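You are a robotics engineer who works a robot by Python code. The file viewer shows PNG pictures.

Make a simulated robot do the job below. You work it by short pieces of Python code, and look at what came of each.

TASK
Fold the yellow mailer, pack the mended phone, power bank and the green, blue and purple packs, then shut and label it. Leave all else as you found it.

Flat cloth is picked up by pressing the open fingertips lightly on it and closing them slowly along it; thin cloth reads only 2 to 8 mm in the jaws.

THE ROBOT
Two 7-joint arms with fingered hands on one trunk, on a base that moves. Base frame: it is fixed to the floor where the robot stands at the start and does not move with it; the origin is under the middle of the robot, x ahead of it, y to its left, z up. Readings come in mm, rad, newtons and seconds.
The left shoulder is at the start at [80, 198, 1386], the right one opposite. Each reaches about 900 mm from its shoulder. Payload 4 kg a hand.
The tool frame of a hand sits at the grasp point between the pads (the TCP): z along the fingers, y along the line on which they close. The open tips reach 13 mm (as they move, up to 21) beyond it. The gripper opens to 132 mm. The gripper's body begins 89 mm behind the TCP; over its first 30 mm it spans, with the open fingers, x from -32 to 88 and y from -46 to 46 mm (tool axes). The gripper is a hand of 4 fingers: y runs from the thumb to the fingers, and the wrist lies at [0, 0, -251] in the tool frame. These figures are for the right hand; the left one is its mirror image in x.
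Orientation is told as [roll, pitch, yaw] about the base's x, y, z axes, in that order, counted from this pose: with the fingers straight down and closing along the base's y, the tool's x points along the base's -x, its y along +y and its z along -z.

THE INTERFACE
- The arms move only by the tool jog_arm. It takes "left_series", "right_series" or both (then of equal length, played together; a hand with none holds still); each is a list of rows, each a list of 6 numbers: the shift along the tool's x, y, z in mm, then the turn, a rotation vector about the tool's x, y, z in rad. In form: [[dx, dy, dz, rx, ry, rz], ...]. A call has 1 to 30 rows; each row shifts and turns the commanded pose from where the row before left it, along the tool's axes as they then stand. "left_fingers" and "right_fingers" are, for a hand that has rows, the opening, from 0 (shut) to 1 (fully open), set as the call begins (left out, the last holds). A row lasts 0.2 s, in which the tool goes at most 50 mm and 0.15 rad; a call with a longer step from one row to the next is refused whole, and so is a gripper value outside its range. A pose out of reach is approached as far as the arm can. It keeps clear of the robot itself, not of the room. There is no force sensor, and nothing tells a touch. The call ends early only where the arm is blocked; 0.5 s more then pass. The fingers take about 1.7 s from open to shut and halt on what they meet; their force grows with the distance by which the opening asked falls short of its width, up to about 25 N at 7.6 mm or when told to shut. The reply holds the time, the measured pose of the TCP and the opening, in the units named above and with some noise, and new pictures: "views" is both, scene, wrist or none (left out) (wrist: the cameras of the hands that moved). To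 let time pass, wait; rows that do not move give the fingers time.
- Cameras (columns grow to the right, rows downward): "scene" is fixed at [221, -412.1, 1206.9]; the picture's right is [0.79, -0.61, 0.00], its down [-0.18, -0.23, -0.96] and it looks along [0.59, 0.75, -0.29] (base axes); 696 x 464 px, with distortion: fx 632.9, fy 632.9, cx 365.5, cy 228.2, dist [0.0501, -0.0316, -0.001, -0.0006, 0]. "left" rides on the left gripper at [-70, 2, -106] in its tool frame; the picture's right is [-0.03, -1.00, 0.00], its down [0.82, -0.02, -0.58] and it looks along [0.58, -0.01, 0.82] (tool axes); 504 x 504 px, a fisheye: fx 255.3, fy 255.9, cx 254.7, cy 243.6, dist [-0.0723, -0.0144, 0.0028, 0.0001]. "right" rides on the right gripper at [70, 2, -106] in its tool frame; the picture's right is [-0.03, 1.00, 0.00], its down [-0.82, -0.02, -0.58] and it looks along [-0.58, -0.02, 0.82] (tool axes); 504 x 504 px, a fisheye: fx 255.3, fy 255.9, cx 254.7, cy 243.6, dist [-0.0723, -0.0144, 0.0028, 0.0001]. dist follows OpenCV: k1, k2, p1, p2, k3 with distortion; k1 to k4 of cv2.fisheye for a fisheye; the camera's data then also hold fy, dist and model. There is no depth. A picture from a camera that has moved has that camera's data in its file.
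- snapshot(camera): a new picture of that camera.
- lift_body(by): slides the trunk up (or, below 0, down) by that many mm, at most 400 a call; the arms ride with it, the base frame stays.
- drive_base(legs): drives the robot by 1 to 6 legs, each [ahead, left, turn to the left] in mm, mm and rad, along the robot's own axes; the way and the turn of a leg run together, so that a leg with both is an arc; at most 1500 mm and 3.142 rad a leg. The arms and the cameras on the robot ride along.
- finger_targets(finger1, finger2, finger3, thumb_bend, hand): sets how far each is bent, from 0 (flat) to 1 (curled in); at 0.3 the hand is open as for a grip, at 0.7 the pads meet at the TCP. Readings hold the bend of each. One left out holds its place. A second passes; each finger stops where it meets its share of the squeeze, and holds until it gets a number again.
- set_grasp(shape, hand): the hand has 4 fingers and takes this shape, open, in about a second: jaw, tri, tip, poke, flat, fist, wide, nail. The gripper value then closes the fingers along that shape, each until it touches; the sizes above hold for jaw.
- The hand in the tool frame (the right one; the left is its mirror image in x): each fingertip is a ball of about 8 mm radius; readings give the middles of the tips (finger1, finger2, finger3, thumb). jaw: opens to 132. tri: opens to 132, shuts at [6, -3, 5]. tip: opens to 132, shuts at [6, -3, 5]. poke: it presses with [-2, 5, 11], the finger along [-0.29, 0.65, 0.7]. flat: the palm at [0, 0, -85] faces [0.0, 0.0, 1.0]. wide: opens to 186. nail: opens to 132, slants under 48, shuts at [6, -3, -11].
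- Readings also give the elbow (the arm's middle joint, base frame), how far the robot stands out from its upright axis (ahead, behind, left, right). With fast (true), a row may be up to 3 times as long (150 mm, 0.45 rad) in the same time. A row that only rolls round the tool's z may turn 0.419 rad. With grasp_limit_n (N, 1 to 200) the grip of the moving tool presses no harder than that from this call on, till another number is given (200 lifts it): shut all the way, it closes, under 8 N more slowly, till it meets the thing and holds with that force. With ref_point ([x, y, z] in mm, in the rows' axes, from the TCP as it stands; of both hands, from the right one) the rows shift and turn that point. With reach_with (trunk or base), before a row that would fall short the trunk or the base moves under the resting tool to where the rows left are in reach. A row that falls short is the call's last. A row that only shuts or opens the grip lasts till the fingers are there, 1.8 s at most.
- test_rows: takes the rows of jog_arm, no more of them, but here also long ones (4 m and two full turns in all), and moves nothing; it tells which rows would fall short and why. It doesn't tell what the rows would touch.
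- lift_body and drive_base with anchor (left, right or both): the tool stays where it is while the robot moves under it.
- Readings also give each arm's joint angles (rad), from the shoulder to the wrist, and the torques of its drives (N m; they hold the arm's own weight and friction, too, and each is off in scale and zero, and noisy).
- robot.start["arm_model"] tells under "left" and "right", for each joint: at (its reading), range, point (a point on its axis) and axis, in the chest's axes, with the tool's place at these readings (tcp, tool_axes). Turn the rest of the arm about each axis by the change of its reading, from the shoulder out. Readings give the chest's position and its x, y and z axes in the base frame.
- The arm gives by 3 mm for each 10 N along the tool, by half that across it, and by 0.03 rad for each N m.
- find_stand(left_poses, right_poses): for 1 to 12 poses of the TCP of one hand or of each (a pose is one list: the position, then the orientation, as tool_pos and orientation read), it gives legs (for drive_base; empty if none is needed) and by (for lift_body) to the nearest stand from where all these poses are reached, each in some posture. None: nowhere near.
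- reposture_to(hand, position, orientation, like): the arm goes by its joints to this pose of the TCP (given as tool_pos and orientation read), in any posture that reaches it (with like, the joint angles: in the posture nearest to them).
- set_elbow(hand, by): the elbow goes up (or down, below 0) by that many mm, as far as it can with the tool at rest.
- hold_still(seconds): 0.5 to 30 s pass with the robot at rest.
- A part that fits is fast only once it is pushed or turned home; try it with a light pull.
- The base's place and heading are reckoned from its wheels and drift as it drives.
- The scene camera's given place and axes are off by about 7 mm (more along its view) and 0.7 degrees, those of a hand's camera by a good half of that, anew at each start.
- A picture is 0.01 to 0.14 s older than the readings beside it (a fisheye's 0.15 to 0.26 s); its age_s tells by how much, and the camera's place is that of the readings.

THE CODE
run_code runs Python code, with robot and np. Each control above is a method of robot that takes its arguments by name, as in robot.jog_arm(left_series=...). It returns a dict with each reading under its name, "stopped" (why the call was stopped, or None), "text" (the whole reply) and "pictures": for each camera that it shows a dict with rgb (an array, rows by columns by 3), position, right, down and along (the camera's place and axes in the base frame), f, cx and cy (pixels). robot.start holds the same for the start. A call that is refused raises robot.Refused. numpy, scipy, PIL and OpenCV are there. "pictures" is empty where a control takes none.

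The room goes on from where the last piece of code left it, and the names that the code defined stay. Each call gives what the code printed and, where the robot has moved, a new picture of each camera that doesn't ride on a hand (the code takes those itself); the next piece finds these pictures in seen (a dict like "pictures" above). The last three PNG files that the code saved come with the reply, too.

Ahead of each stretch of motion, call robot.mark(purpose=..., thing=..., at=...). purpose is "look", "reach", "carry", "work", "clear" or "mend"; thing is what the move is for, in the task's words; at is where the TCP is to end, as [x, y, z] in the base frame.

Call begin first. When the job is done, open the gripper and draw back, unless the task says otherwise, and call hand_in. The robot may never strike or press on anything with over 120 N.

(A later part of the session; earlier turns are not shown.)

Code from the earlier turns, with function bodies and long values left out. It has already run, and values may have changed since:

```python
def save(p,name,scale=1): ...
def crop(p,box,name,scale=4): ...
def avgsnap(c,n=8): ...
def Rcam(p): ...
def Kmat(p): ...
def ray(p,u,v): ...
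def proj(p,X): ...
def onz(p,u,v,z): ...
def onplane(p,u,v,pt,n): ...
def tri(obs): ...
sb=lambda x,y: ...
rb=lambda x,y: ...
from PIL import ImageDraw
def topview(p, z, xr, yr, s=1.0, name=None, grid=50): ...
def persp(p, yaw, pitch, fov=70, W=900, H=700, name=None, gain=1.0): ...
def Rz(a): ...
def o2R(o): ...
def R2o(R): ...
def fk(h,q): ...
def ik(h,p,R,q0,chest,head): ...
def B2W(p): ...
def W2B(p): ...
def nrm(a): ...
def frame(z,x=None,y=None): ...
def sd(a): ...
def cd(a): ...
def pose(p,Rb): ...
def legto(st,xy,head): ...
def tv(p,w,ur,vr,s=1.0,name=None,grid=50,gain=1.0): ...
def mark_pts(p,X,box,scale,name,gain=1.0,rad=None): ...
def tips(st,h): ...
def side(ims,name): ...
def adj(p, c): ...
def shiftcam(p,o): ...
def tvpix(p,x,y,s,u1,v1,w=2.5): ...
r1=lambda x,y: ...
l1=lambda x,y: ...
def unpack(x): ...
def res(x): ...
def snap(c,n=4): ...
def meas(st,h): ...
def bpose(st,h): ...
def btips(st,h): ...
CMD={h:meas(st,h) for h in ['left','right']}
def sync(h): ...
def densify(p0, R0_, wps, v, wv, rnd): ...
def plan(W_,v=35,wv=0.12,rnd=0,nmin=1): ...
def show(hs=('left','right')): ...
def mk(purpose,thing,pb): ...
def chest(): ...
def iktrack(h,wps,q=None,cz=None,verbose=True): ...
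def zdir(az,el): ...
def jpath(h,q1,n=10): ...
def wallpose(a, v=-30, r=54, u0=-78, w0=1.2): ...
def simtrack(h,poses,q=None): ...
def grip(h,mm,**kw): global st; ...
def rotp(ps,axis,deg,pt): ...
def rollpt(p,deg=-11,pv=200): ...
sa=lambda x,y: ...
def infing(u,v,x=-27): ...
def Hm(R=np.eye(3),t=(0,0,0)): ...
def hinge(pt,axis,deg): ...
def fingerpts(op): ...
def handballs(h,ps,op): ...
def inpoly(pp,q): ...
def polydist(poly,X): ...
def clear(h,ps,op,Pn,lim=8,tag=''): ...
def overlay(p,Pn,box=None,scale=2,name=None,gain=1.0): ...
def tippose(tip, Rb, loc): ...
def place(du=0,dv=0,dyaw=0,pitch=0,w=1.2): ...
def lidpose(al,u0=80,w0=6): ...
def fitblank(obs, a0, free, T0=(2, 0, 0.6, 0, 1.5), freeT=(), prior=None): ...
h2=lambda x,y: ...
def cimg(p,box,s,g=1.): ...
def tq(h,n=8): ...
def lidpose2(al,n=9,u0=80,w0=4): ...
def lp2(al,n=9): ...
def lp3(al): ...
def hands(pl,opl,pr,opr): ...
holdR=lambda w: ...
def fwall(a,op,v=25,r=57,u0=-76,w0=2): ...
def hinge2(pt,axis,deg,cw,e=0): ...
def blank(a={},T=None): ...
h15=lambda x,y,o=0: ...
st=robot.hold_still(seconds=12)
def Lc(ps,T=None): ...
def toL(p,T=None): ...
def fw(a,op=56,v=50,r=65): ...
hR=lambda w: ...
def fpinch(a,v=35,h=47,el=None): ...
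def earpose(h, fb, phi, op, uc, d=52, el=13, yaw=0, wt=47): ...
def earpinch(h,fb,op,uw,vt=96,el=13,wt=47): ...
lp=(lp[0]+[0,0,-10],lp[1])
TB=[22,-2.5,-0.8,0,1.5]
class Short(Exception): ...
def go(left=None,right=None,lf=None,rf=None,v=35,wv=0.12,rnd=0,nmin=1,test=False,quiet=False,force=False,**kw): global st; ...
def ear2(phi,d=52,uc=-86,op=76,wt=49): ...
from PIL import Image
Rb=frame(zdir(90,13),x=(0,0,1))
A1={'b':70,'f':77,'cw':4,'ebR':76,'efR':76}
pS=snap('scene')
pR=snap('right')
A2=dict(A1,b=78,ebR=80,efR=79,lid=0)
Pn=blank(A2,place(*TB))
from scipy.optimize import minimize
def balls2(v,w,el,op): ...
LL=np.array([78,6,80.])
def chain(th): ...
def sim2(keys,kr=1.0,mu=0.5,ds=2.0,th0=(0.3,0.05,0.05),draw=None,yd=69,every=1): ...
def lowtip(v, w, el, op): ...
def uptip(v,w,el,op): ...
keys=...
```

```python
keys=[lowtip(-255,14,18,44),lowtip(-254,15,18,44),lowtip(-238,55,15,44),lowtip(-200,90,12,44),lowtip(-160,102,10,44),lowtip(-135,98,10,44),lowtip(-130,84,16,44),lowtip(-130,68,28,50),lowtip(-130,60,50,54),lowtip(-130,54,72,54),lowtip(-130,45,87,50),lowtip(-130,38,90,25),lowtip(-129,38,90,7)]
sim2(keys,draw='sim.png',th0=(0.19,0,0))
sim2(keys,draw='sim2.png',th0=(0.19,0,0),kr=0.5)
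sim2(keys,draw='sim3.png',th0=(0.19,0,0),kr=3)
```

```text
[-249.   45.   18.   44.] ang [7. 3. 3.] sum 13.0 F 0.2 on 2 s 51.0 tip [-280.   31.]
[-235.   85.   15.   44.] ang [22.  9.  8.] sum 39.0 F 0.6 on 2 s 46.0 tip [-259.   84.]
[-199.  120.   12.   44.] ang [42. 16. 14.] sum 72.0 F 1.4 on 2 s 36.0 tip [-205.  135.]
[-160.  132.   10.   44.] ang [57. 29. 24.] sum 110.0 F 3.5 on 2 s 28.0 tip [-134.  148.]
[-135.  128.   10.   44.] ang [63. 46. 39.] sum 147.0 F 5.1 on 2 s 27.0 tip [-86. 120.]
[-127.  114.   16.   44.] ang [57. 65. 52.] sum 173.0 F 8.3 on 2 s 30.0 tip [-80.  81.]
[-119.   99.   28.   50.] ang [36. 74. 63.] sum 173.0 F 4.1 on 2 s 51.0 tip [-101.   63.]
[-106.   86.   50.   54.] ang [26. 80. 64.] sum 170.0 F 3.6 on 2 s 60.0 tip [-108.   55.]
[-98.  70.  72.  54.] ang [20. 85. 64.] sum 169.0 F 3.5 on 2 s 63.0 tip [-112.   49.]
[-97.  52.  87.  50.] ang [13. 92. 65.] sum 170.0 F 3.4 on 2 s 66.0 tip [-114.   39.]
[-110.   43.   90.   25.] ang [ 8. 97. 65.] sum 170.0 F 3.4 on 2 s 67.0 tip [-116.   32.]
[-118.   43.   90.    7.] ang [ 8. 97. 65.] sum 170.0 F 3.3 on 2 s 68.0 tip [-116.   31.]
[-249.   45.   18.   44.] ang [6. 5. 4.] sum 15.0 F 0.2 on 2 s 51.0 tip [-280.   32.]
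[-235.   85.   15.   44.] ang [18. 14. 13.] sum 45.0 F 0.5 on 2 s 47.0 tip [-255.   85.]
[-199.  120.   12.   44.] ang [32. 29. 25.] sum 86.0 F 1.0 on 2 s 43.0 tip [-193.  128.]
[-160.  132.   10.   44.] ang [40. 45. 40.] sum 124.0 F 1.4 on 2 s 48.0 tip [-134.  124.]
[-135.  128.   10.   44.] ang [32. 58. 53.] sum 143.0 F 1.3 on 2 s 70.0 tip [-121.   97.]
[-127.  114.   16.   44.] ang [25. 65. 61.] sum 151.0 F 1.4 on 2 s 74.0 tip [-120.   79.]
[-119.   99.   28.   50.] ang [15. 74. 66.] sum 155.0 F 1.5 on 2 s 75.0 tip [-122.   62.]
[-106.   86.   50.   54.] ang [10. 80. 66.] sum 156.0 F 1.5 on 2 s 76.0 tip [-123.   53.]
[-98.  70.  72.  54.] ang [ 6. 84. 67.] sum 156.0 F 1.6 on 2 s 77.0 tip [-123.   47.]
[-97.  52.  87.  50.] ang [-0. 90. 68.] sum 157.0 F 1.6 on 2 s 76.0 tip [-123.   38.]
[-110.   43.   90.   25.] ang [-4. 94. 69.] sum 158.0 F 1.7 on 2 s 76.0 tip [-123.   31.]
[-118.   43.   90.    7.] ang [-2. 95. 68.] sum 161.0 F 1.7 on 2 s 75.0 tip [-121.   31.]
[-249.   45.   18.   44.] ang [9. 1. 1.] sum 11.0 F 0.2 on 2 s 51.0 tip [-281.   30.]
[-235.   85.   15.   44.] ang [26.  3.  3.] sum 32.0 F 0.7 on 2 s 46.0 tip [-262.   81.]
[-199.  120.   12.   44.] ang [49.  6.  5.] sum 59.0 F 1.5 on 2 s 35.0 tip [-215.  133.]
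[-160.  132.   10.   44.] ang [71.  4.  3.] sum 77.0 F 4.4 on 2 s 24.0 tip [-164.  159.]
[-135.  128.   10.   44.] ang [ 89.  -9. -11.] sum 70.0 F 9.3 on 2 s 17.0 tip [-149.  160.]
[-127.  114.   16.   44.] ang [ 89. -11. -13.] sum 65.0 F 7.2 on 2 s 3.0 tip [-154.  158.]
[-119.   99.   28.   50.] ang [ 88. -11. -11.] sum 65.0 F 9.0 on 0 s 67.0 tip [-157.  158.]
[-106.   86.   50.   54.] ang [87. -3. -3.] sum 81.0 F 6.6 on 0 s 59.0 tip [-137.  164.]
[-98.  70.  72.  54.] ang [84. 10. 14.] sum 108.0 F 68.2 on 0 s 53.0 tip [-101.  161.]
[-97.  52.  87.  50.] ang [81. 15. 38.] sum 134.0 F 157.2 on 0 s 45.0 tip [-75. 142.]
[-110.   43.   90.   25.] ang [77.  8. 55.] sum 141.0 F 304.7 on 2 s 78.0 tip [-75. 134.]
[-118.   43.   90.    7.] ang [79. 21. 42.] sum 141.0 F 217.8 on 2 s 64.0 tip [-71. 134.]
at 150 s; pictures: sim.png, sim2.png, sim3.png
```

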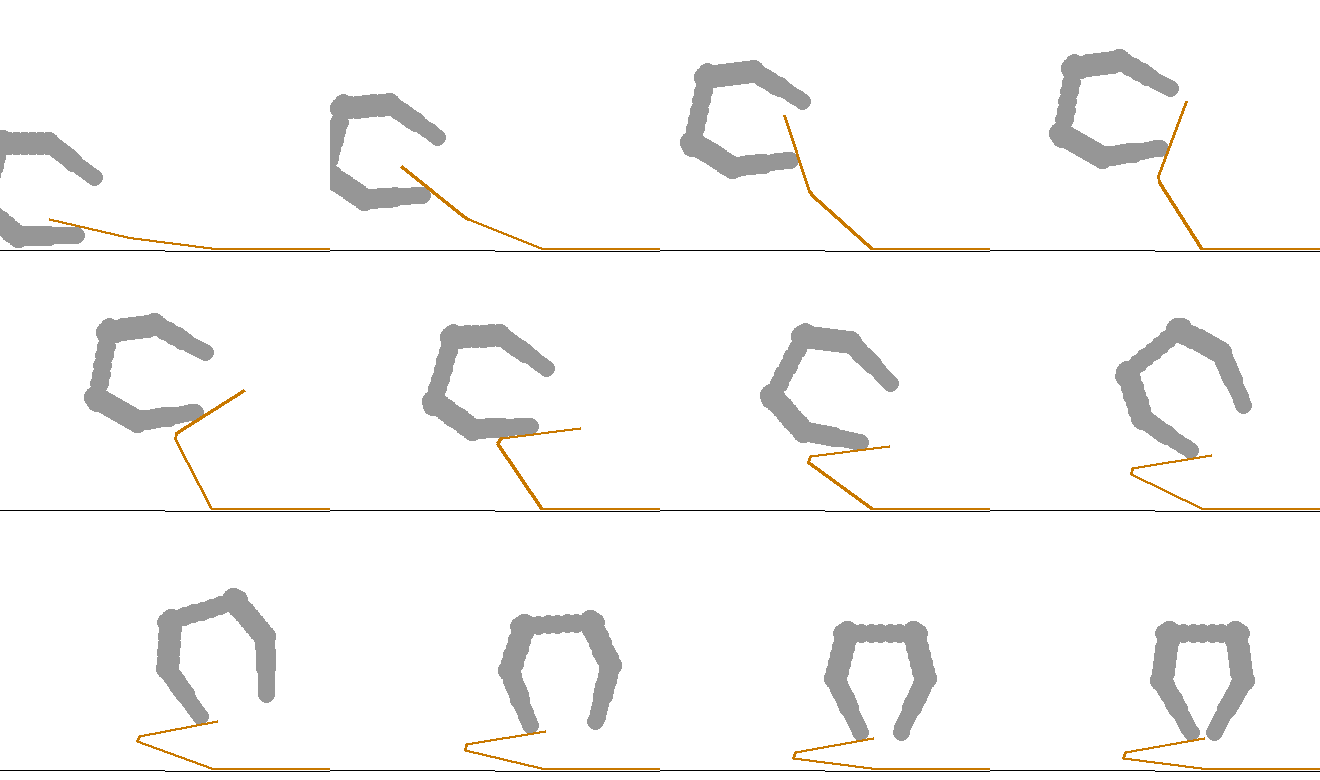

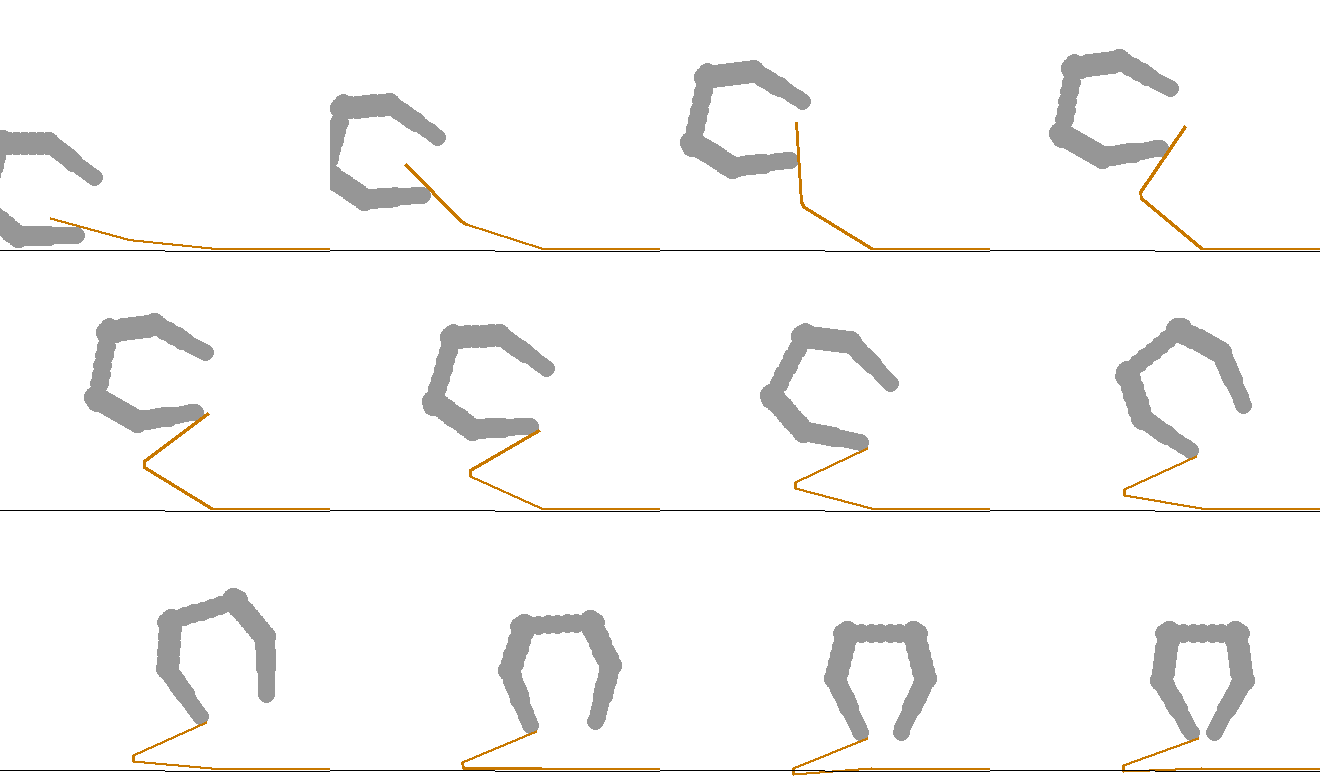

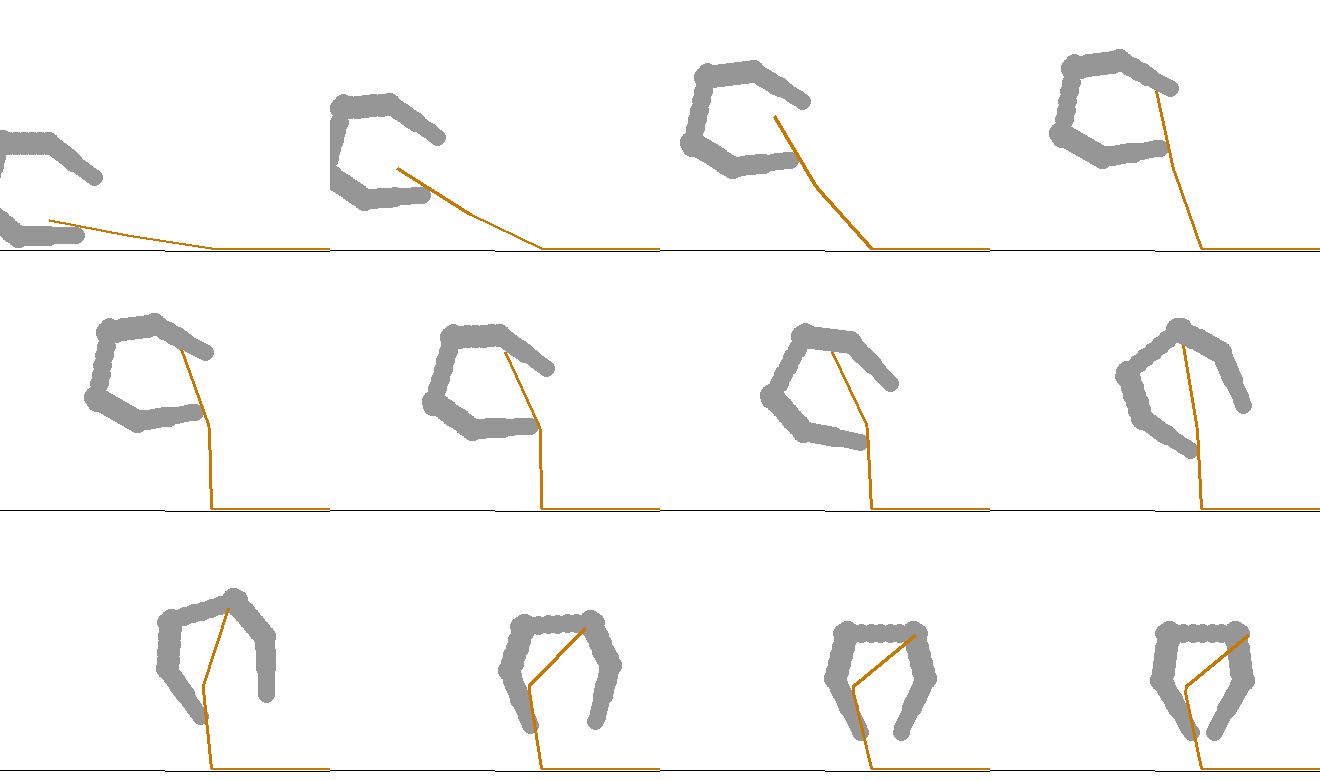

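```python
def K2(k,u=-30,h='right'):
    v,w,el,op=k
    if h=='right': return Lc(((u,v,w),frame(zdir(90,el),x=(-1,0,0))))
    return Lc(((u,-v,w),frame(zdir(-90,el),x=(1,0,0))))
kA=lowtip(-306,14,18,40)
Rm=frame(zdir(90,16),x=(-0.7,0,0.7))
app=[Lc(((30,-275,105),Rm)),K2(kA)]
q=iktrack('right',app+[K2(lowtip(-255,14,18,40)),K2(lowtip(-200,92,12,40)),K2(lowtip(-150,120,12,40),-15),K2(uptip(-85,125,75,0),0),K2(uptip(-62,85,88,70),0),K2((-116,35,90,6),0)])
go(right=app,v=40,wv=0.14,rnd=30,test=True)
Pn=blank(A2,place(*TB)); clear('right',K2(kA),40,Pn,lim=15)
l0=Lc(fpinch(77)); print(np.round(l0[0],1),np.round(lp[0],1),np.round(W2B(CMD['left'][0]),1)); print(np.round(lp[1],2))
```

```text
right [  48. -278.  105.] [ 0.57  0.45  0.65  0.33  2.47 -2.86  0.17] 0.0 0.0 elbow [-205. -357.  251.] wrist [  45. -520.  174.]
right [ -12. -304.   42.] [ 0.68  0.33  0.77  0.16  2.31 -2.86 -0.83] 0.0 0.0 elbow [-234. -366.  245.] wrist [ -15. -543.  120.]
right [ -12. -253.   42.] [ 0.59  0.12  0.9   0.32  2.27 -2.74 -0.82] 0.0 0.0 elbow [-254. -330.  223.] wrist [ -15. -492.  120.]
right [ -11. -201.  120.] [ 0.51 -0.11  1.25  0.31  2.46 -2.74 -0.62] 0.0 0.0 elbow [-275. -300.  243.] wrist [ -14. -447.  173.]
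right [   5. -151.  148.] [ 0.39 -0.18  1.3   0.44  2.35 -2.53 -0.66] 0.0 0.0 elbow [-280. -280.  240.] wrist [   2. -397.  201.]
right [ 21. -97. 128.] [-0.15 -0.16  1.41  0.8   1.39 -2.65 -0.18] 0.0 0.0 elbow [-264. -205.  261.] wrist [  20. -162.  371.]
right [  21. -108.   88.] [-0.26 -0.12  1.27  0.85  1.14 -2.65 -0.18] 0.0 0.0 elbow [-262. -190.  244.] wrist [  20. -116.  340.]
right [  20. -118.   35.] [-0.25 -0.11  1.08  0.95  0.98 -2.49 -0.33] 0.0 0.0 elbow [-269. -192.  214.] wrist [  20. -118.  286.]
13 rows every row is in reach
 right [ -12. -304.   42.] TABLE:prox-y+x:1
[-65.9  33.7  51.2] [-64.4  35.   42.4] [-64.4  35.   42.4]
[[ 0.    0.97  0.24]
 [ 1.    0.    0.  ]
 [ 0.    0.24 -0.97]]
at 150 s; pictures: scene
```

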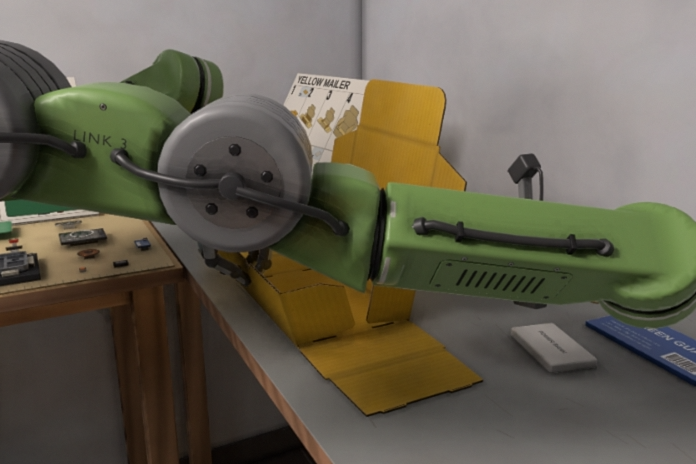

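```python
kA=lowtip(-306,16,24,40)
app=[Lc(((30,-275,108),frame(zdir(90,20),x=(-0.7,0,0.7)))),K2(kA)]
mk('reach','yellow mailer: right side flap',app[-1][0])
go(right=app,rf=40,v=40,wv=0.14,rnd=30)
l1=(np.array(lp[0])+[-1.6,0,6.8],lp[1])
lr=lambda a:rotp(l1,(1,0,0),-a,np.array([0,230,0.]))
mk('work','yellow mailer: lift the right flap off the table',lr(7)[0])
go(left=[l1,lr(3.5),lr(7)],v=6,wv=0.022)
pS=snap('scene'); pR=snap('right')
Pn=blank(A2,place(*TB))
overlay(pS,Pn,name='s.png'); overlay(pR,Pn,name='r.png')
```

```text
NOTE ["right joints allow a turn about the tool's z of: [4.014, -2.094]"]
right tcp [ -13.1 -300.5   43.4] z [ 0.02  0.92 -0.4 ] x [-1.    0.02  0.  ] err [-0.9  0.7 -0.2] 0.01 w 40.6 q [ 0.66  0.21  0.87  0.31  2.29 -2.88 -0.73]
t 153.5 chest [155.4, 336.8, 1295.8] stopped None
NOTE ["left joints allow a turn about the tool's z of: [4.538, -1.92]"]
left tcp [-67.   43.6  73.2] z [ 0.24 -0.11 -0.97] x [ 0.    0.99 -0.11] err [-1.   1.2  0.6] 0.009 w 0.0 q [-0.34 -0.72  1.29  1.52  0.86 -2.29  1.2 ]
t 155.5 chest [157.7, 335.9, 1295.4] stopped None
at 155 s; pictures: scene, s.png, r.png
```

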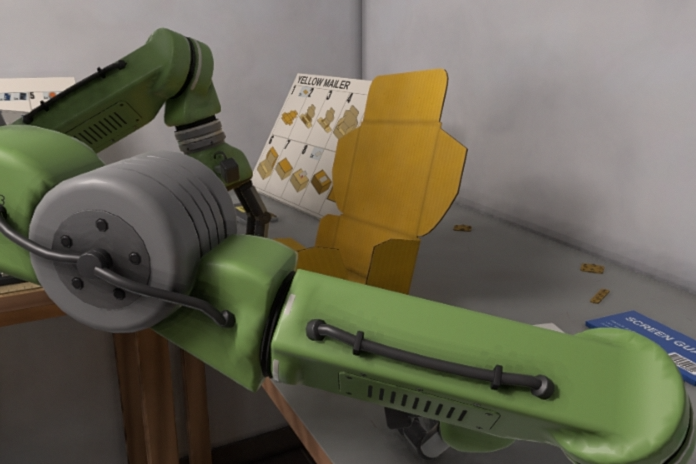

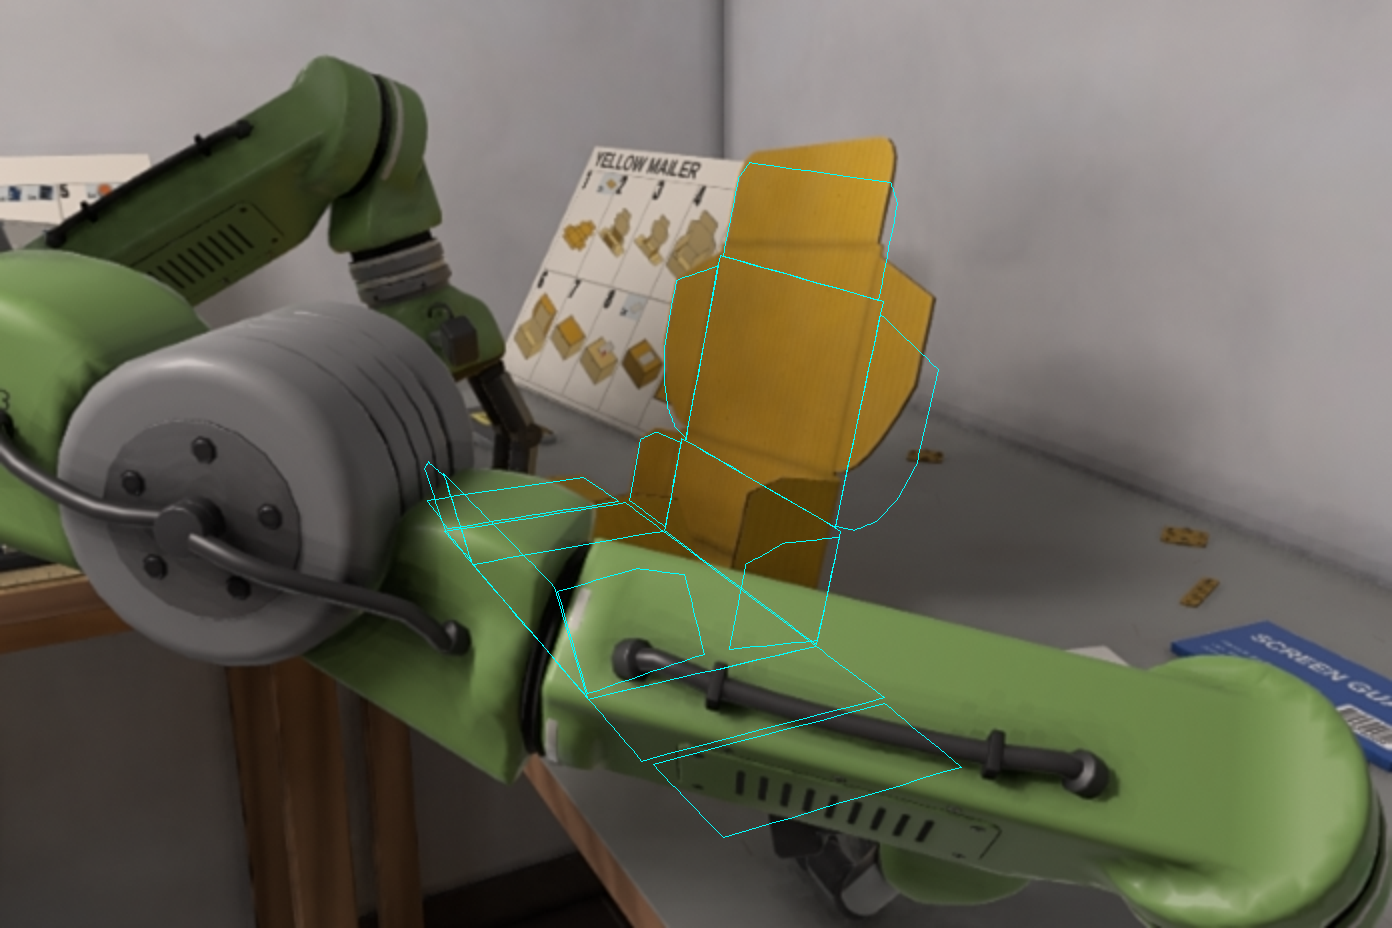

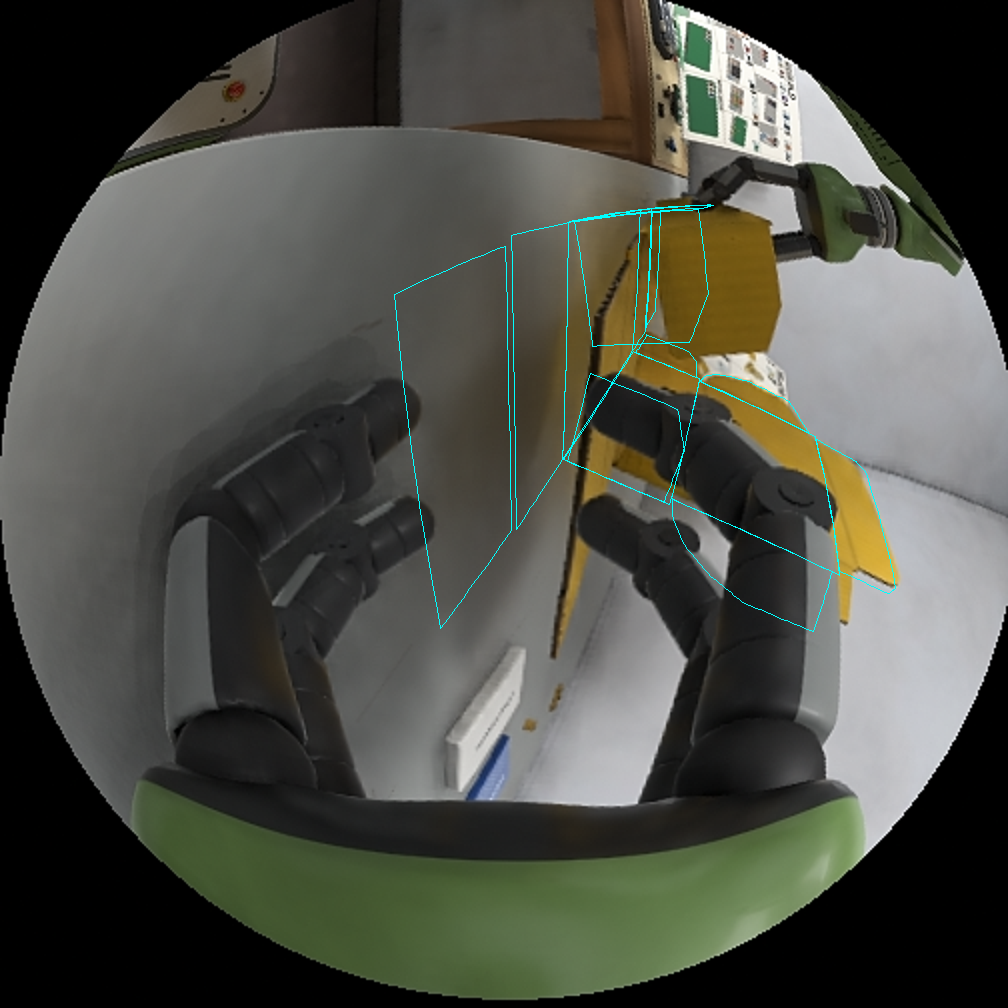

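```python
kB=lowtip(-256,16,24,40)
mk('reach','yellow mailer: right side flap',K2(kB)[0])
go(right=[K2(kB)],left=[lr(5.6)],v=18,wv=0.03,quiet=True)
mk('work','yellow mailer: hold the blank down',lp[0])
go(left=[lr(3),l1,lp],v=6,wv=0.022)
pS=snap('scene'); pR=snap('right'); pL=snap('left')
Pn=blank(dict(A2,sR=7,iR=7),place(*TB))
overlay(pS,Pn,name='s.png'); overlay(pR,Pn,name='r.png'); overlay(pL,Pn,name='l.png')
```

```text
NOTE ["left joints allow a turn about the tool's z of: [4.538, -1.92]", "right joints allow a turn about the tool's z of: [4.014, -2.443]"]
NOTE ["left joints allow a turn about the tool's z of: [4.538, -1.92]"]
left tcp [-66.4  34.3  49.5] z [ 0.25  0.   -0.97] x [0. 1. 0.] err [-2.  -0.7  7.1] 0.006 w 0.0 q [-0.45 -0.66  1.23  1.45  0.7  -2.27  1.23]
t 159.0 chest [154.6, 336.5, 1296.2] stopped None
at 159 s; pictures: scene, s.png, r.png, l.png
```

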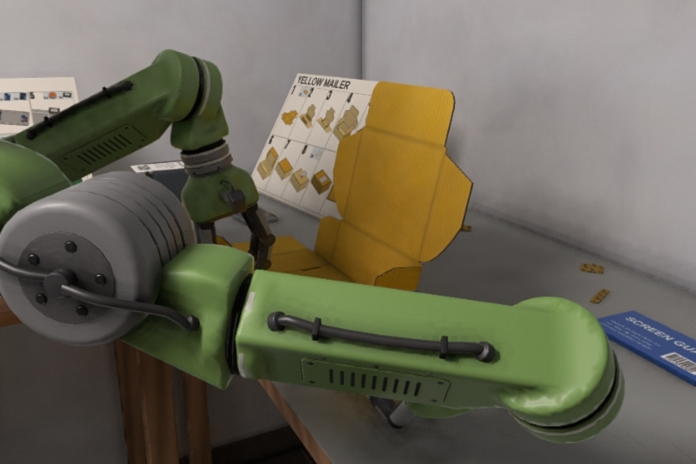

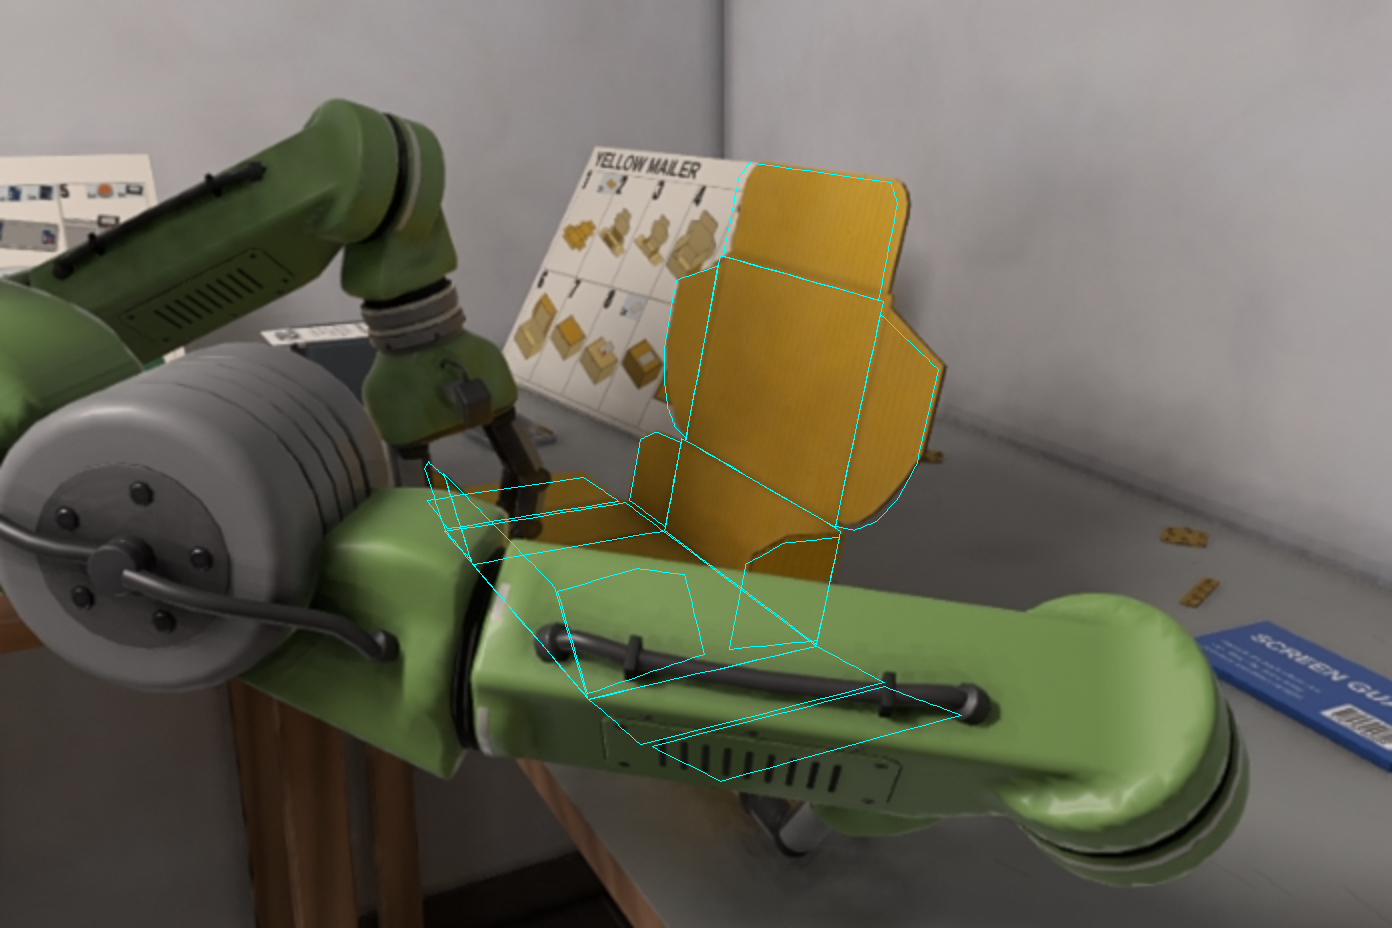

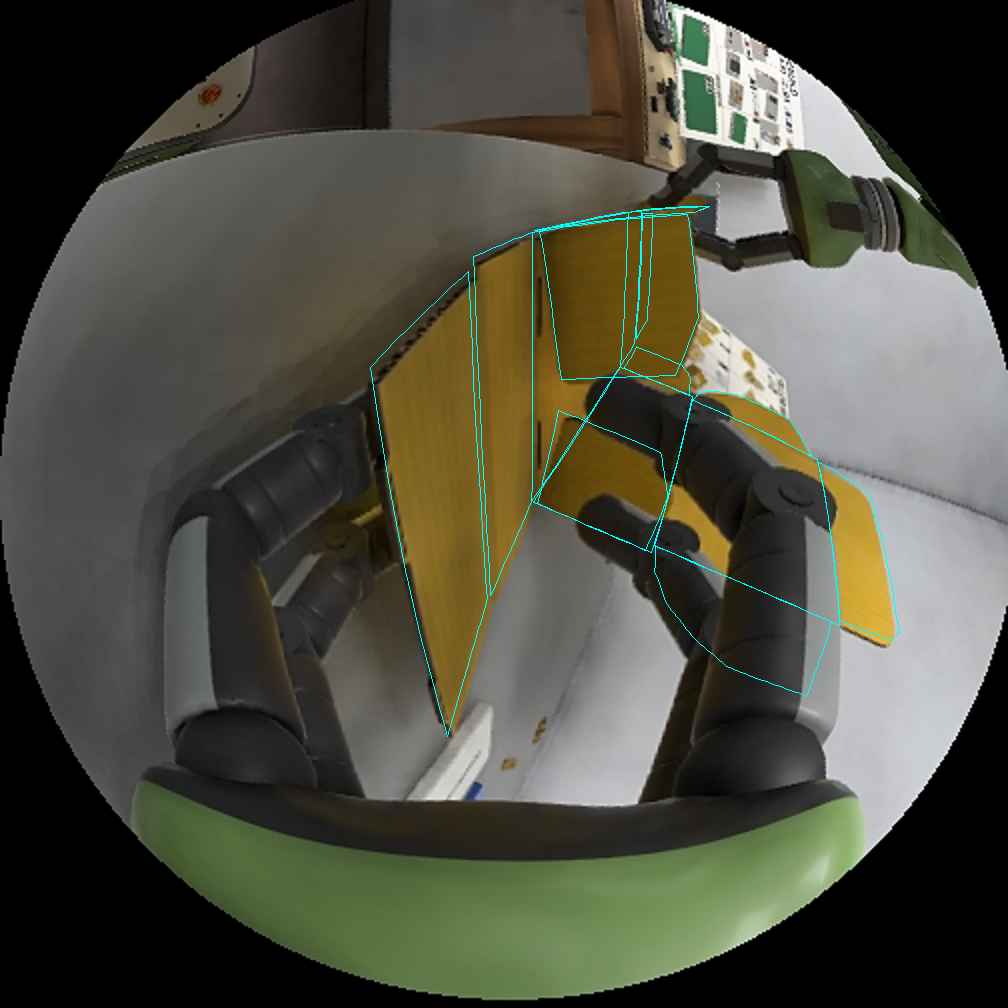

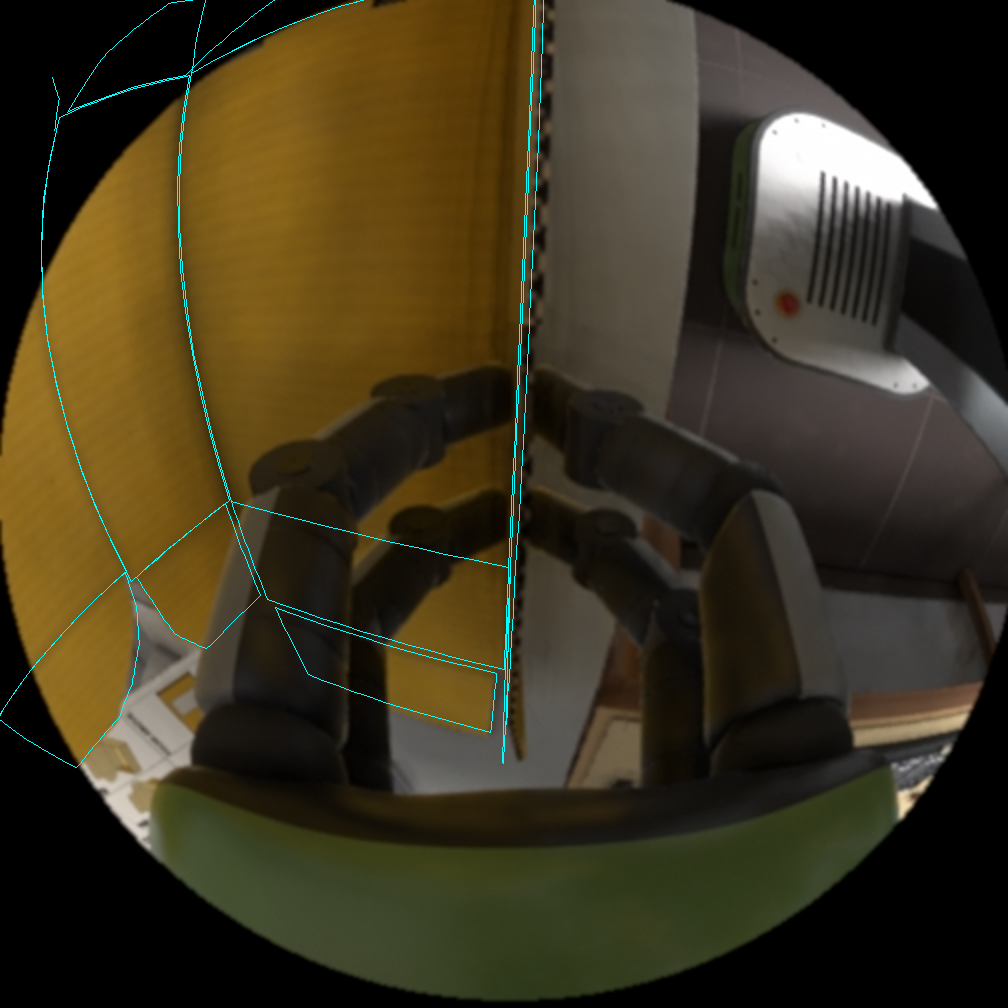

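```python
ks=[lowtip(-250,38,22,40),lowtip(-237,64,17,40),lowtip(-220,84,13,40),lowtip(-200,99,11,40)]
mk('work','yellow mailer: raise the right side wall',K2(ks[-1])[0])
go(right=[K2(k) for k in ks],v=18,wv=0.06,rnd=8)
pS=snap('scene'); pR=snap('right')
Pn=blank(dict(A2,sR=43,iR=30,b=76.5),place(*TB))
overlay(pS,Pn,name='s.png'); overlay(pR,Pn,name='r.png')
```

```text
NOTE ["right joints allow a turn about the tool's z of: [3.665, -2.618]"]
right tcp [ -12.  -201.5  128. ] z [ 0.01  0.98 -0.18] x [-1.    0.02  0.  ] err [-1.2  0.1  0.6] 0.007 w 40.0 q [ 0.52 -0.1   1.27  0.28  2.52 -2.78 -0.58]
t 161.5 chest [154.8, 336.4, 1295.9] stopped None
at 162 s; pictures: scene, s.png, r.png
```

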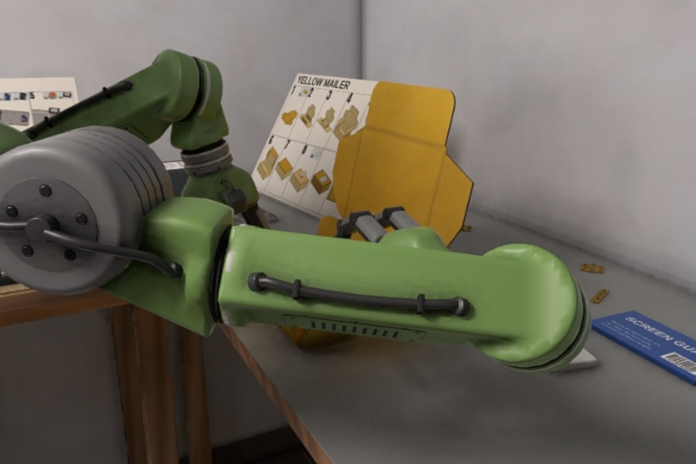

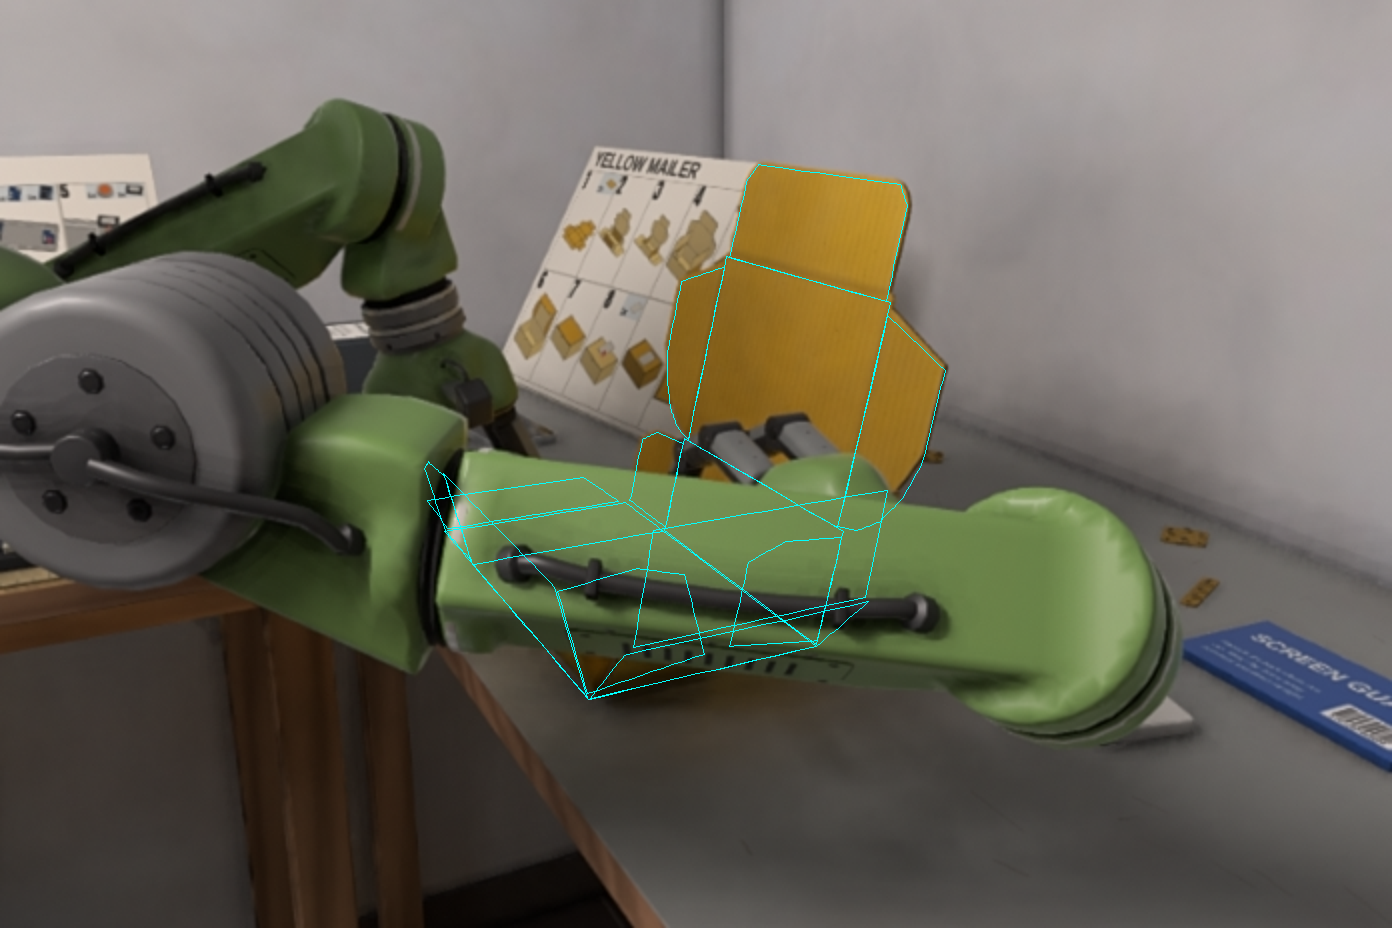

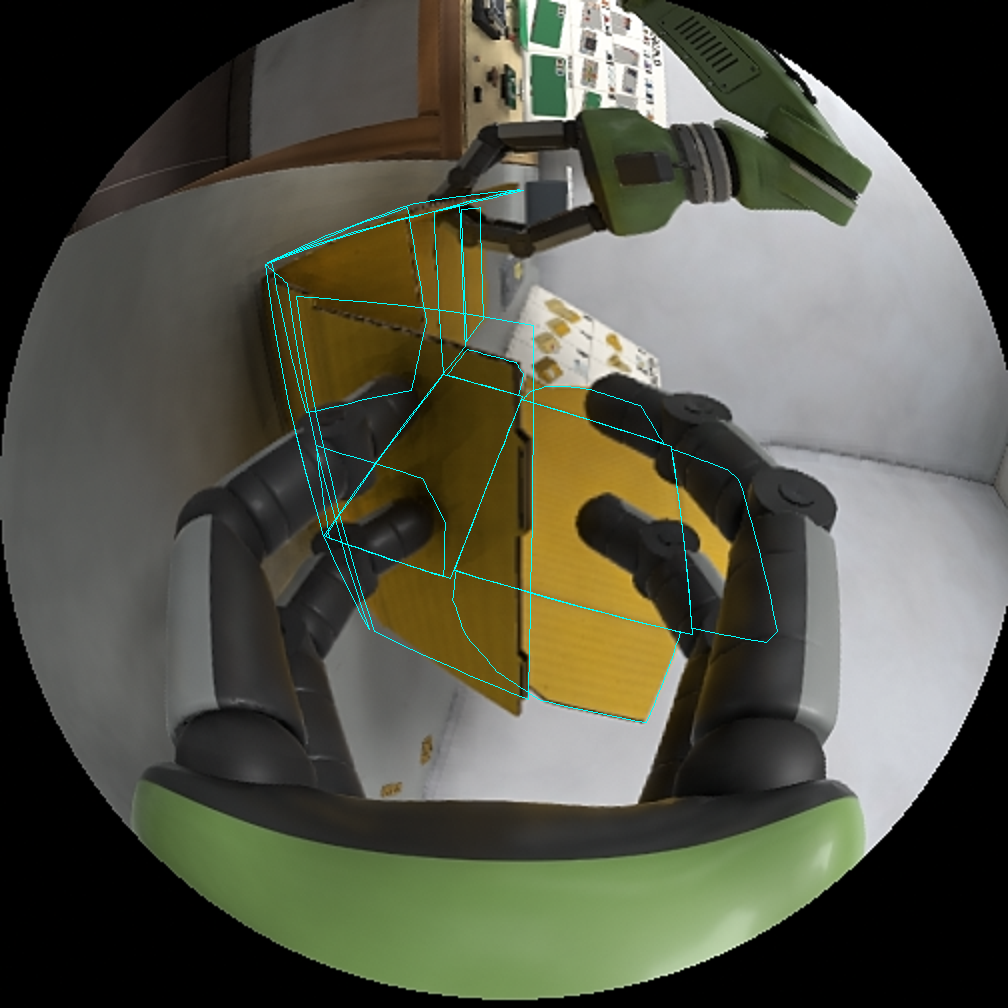

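```python
crop(pR,(110,110,300,370),'c.png',scale=4)
a,T=fitblank([(pR,'iR',1,*h2(521,361)),(pR,'iR',2,*h2(520,714)),(pR,'base',0,*h2(271,270))],dict(A2,sR=46,iR=20,b=76.5),['sR','iR'],T0=TB,freeT=(0,))
Pn=blank(a,place(*T)); overlay(pR,Pn,box=(110,110,300,370),scale=4,name='r.png',gain=1.6)
```

```text
{'b': 76.5, 'f': 77.0, 'cw': 4.0, 'ebR': 80.0, 'efR': 79.0, 'lid': 0.0, 'sR': 42.0, 'iR': 28.6} [28.6 -2.5 -0.8  0.   1.5] res [-0.2 -0.6  0.4  0.4 -1.7  3.9]
at 162 s; pictures: c.png, r.png
```

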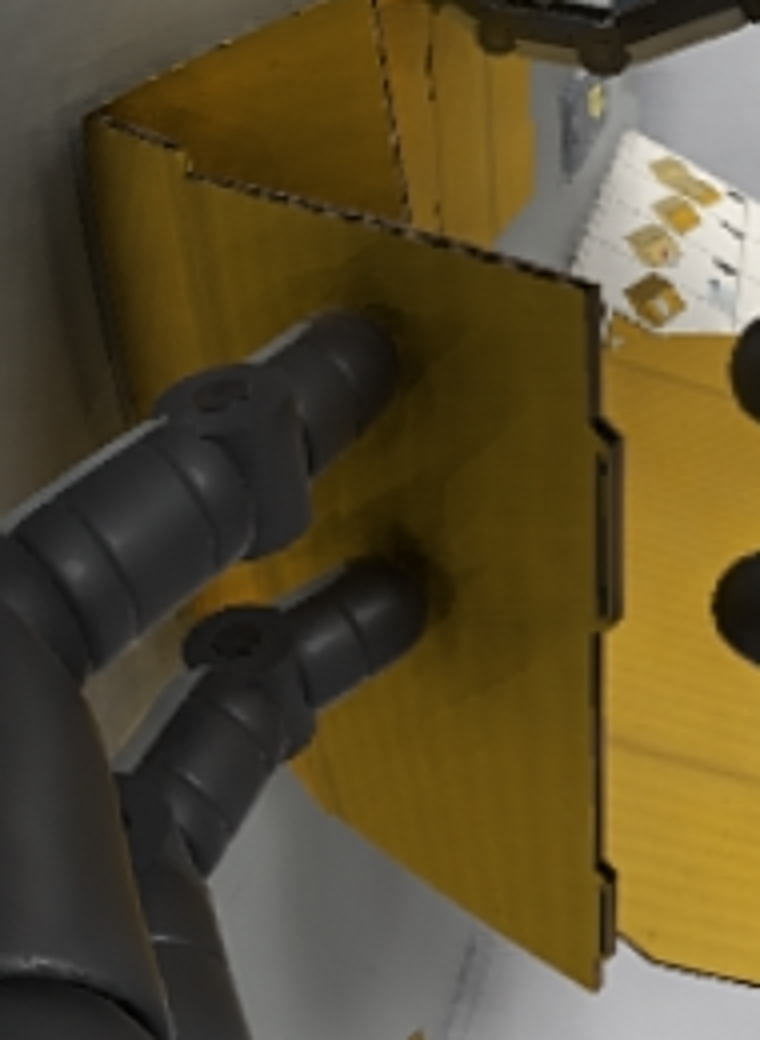

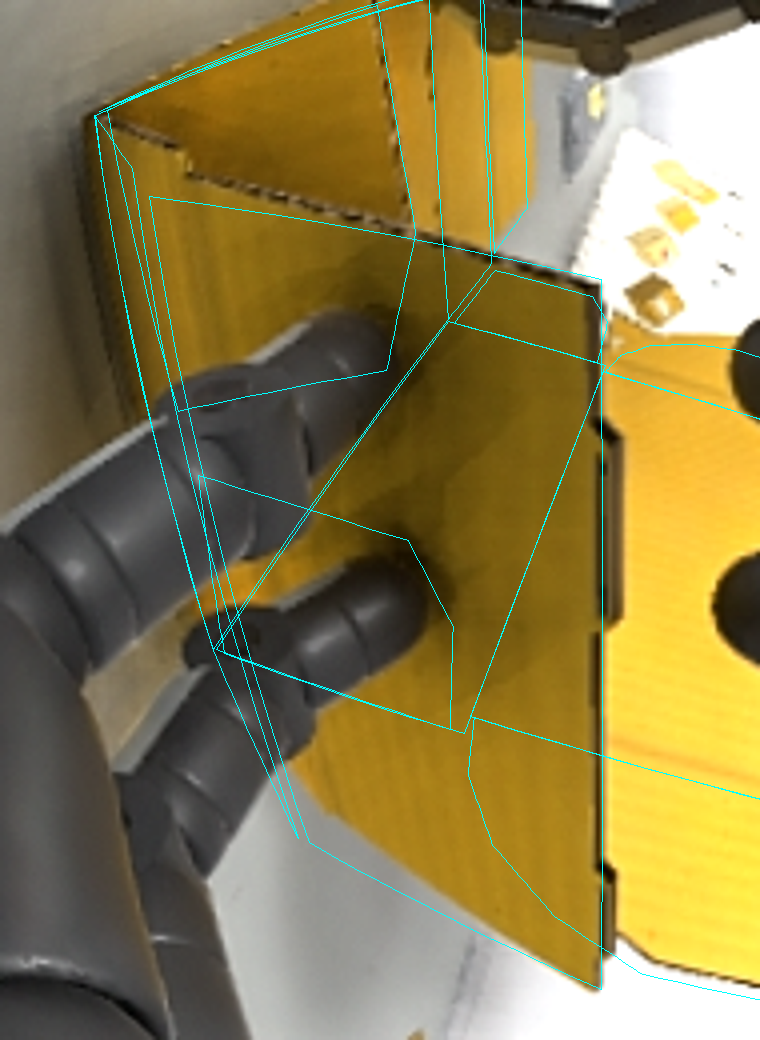

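```python
c4=lambda x,y:(110+x/4-.5,110+y/4-.5)
obs=[(pR,'iR',1,*c4(596,286)),(pR,'iR',2,*c4(598,990)),(pR,'base',0,*c4(100,120)),(pR,'sR',1,*c4(184,152)),(pR,'sR',2,*c4(328,812))]
a,T=fitblank(obs,dict(A2,sR=46,iR=20,b=76.5),['sR','iR'],T0=TB,freeT=(0,1,2))
Pn=blank(a,place(*T)); overlay(pR,Pn,box=(110,80,330,370),scale=4,name='r.png',gain=1.6)
print(np.round(btips(st,'right'),1))
ks0=[lowtip(-256,16,24,40),lowtip(-256,16.5,24,40)]+ks
for kr in (1,1.5,2): sim2(ks0,kr=kr,th0=(0.22,0,0))
```

```text
{'b': 76.5, 'f': 77.0, 'cw': 4.0, 'ebR': 80.0, 'efR': 79.0, 'lid': 0.0, 'sR': 46.1, 'iR': 16.4} [28.1  2.9 -0.5  0.   1.5] res [ 0.2  0.2  0.4  0.6  1.9 -2.5 -0.2  0.   0.1  0.1]
[[ -29.8 -191.   153.8]
 [   6.1 -192.   154.5]
 [   5.8 -202.2   99.3]
 [ -31.4 -201.7   99.1]]
[-249.   44.   24.   40.] ang [8. 3. 3.] sum 14.0 F 0.2 on 2 s 53.0 tip [-280.   32.]
[-244.   66.   22.   40.] ang [15.  6.  6.] sum 27.0 F 0.4 on 2 s 51.0 tip [-272.   59.]
[-234.   92.   17.   40.] ang [24. 10.  9.] sum 44.0 F 0.7 on 2 s 49.0 tip [-253.   92.]
[-219.  112.   13.   40.] ang [33. 14. 13.] sum 60.0 F 1.0 on 2 s 47.0 tip [-229.  117.]
[-200.  127.   11.   40.] ang [41. 19. 17.] sum 77.0 F 1.4 on 2 s 45.0 tip [-199.  136.]
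[-249.   44.   24.   40.] ang [8. 2. 2.] sum 13.0 F 0.2 on 2 s 53.0 tip [-280.   32.]
[-244.   66.   22.   40.] ang [16.  5.  4.] sum 25.0 F 0.4 on 2 s 51.0 tip [-272.   58.]
[-234.   92.   17.   40.] ang [26.  7.  7.] sum 40.0 F 0.7 on 2 s 49.0 tip [-255.   91.]
[-219.  112.   13.   40.] ang [36. 10.  9.] sum 55.0 F 1.1 on 2 s 46.0 tip [-232.  117.]
[-200.  127.   11.   40.] ang [46. 13. 11.] sum 70.0 F 1.5 on 2 s 43.0 tip [-205.  137.]
[-249.   44.   24.   40.] ang [9. 2. 2.] sum 12.0 F 0.2 on 2 s 53.0 tip [-280.   31.]
[-244.   66.   22.   40.] ang [17.  4.  3.] sum 24.0 F 0.5 on 2 s 51.0 tip [-273.   58.]
[-234.   92.   17.   40.] ang [28.  6.  5.] sum 38.0 F 0.7 on 2 s 49.0 tip [-256.   91.]
[-219.  112.   13.   40.] ang [38.  8.  7.] sum 52.0 F 1.1 on 2 s 46.0 tip [-234.  117.]
[-200.  127.   11.   40.] ang [48. 10.  8.] sum 66.0 F 1.5 on 2 s 42.0 tip [-207.  137.]
at 162 s; pictures: r.png
```

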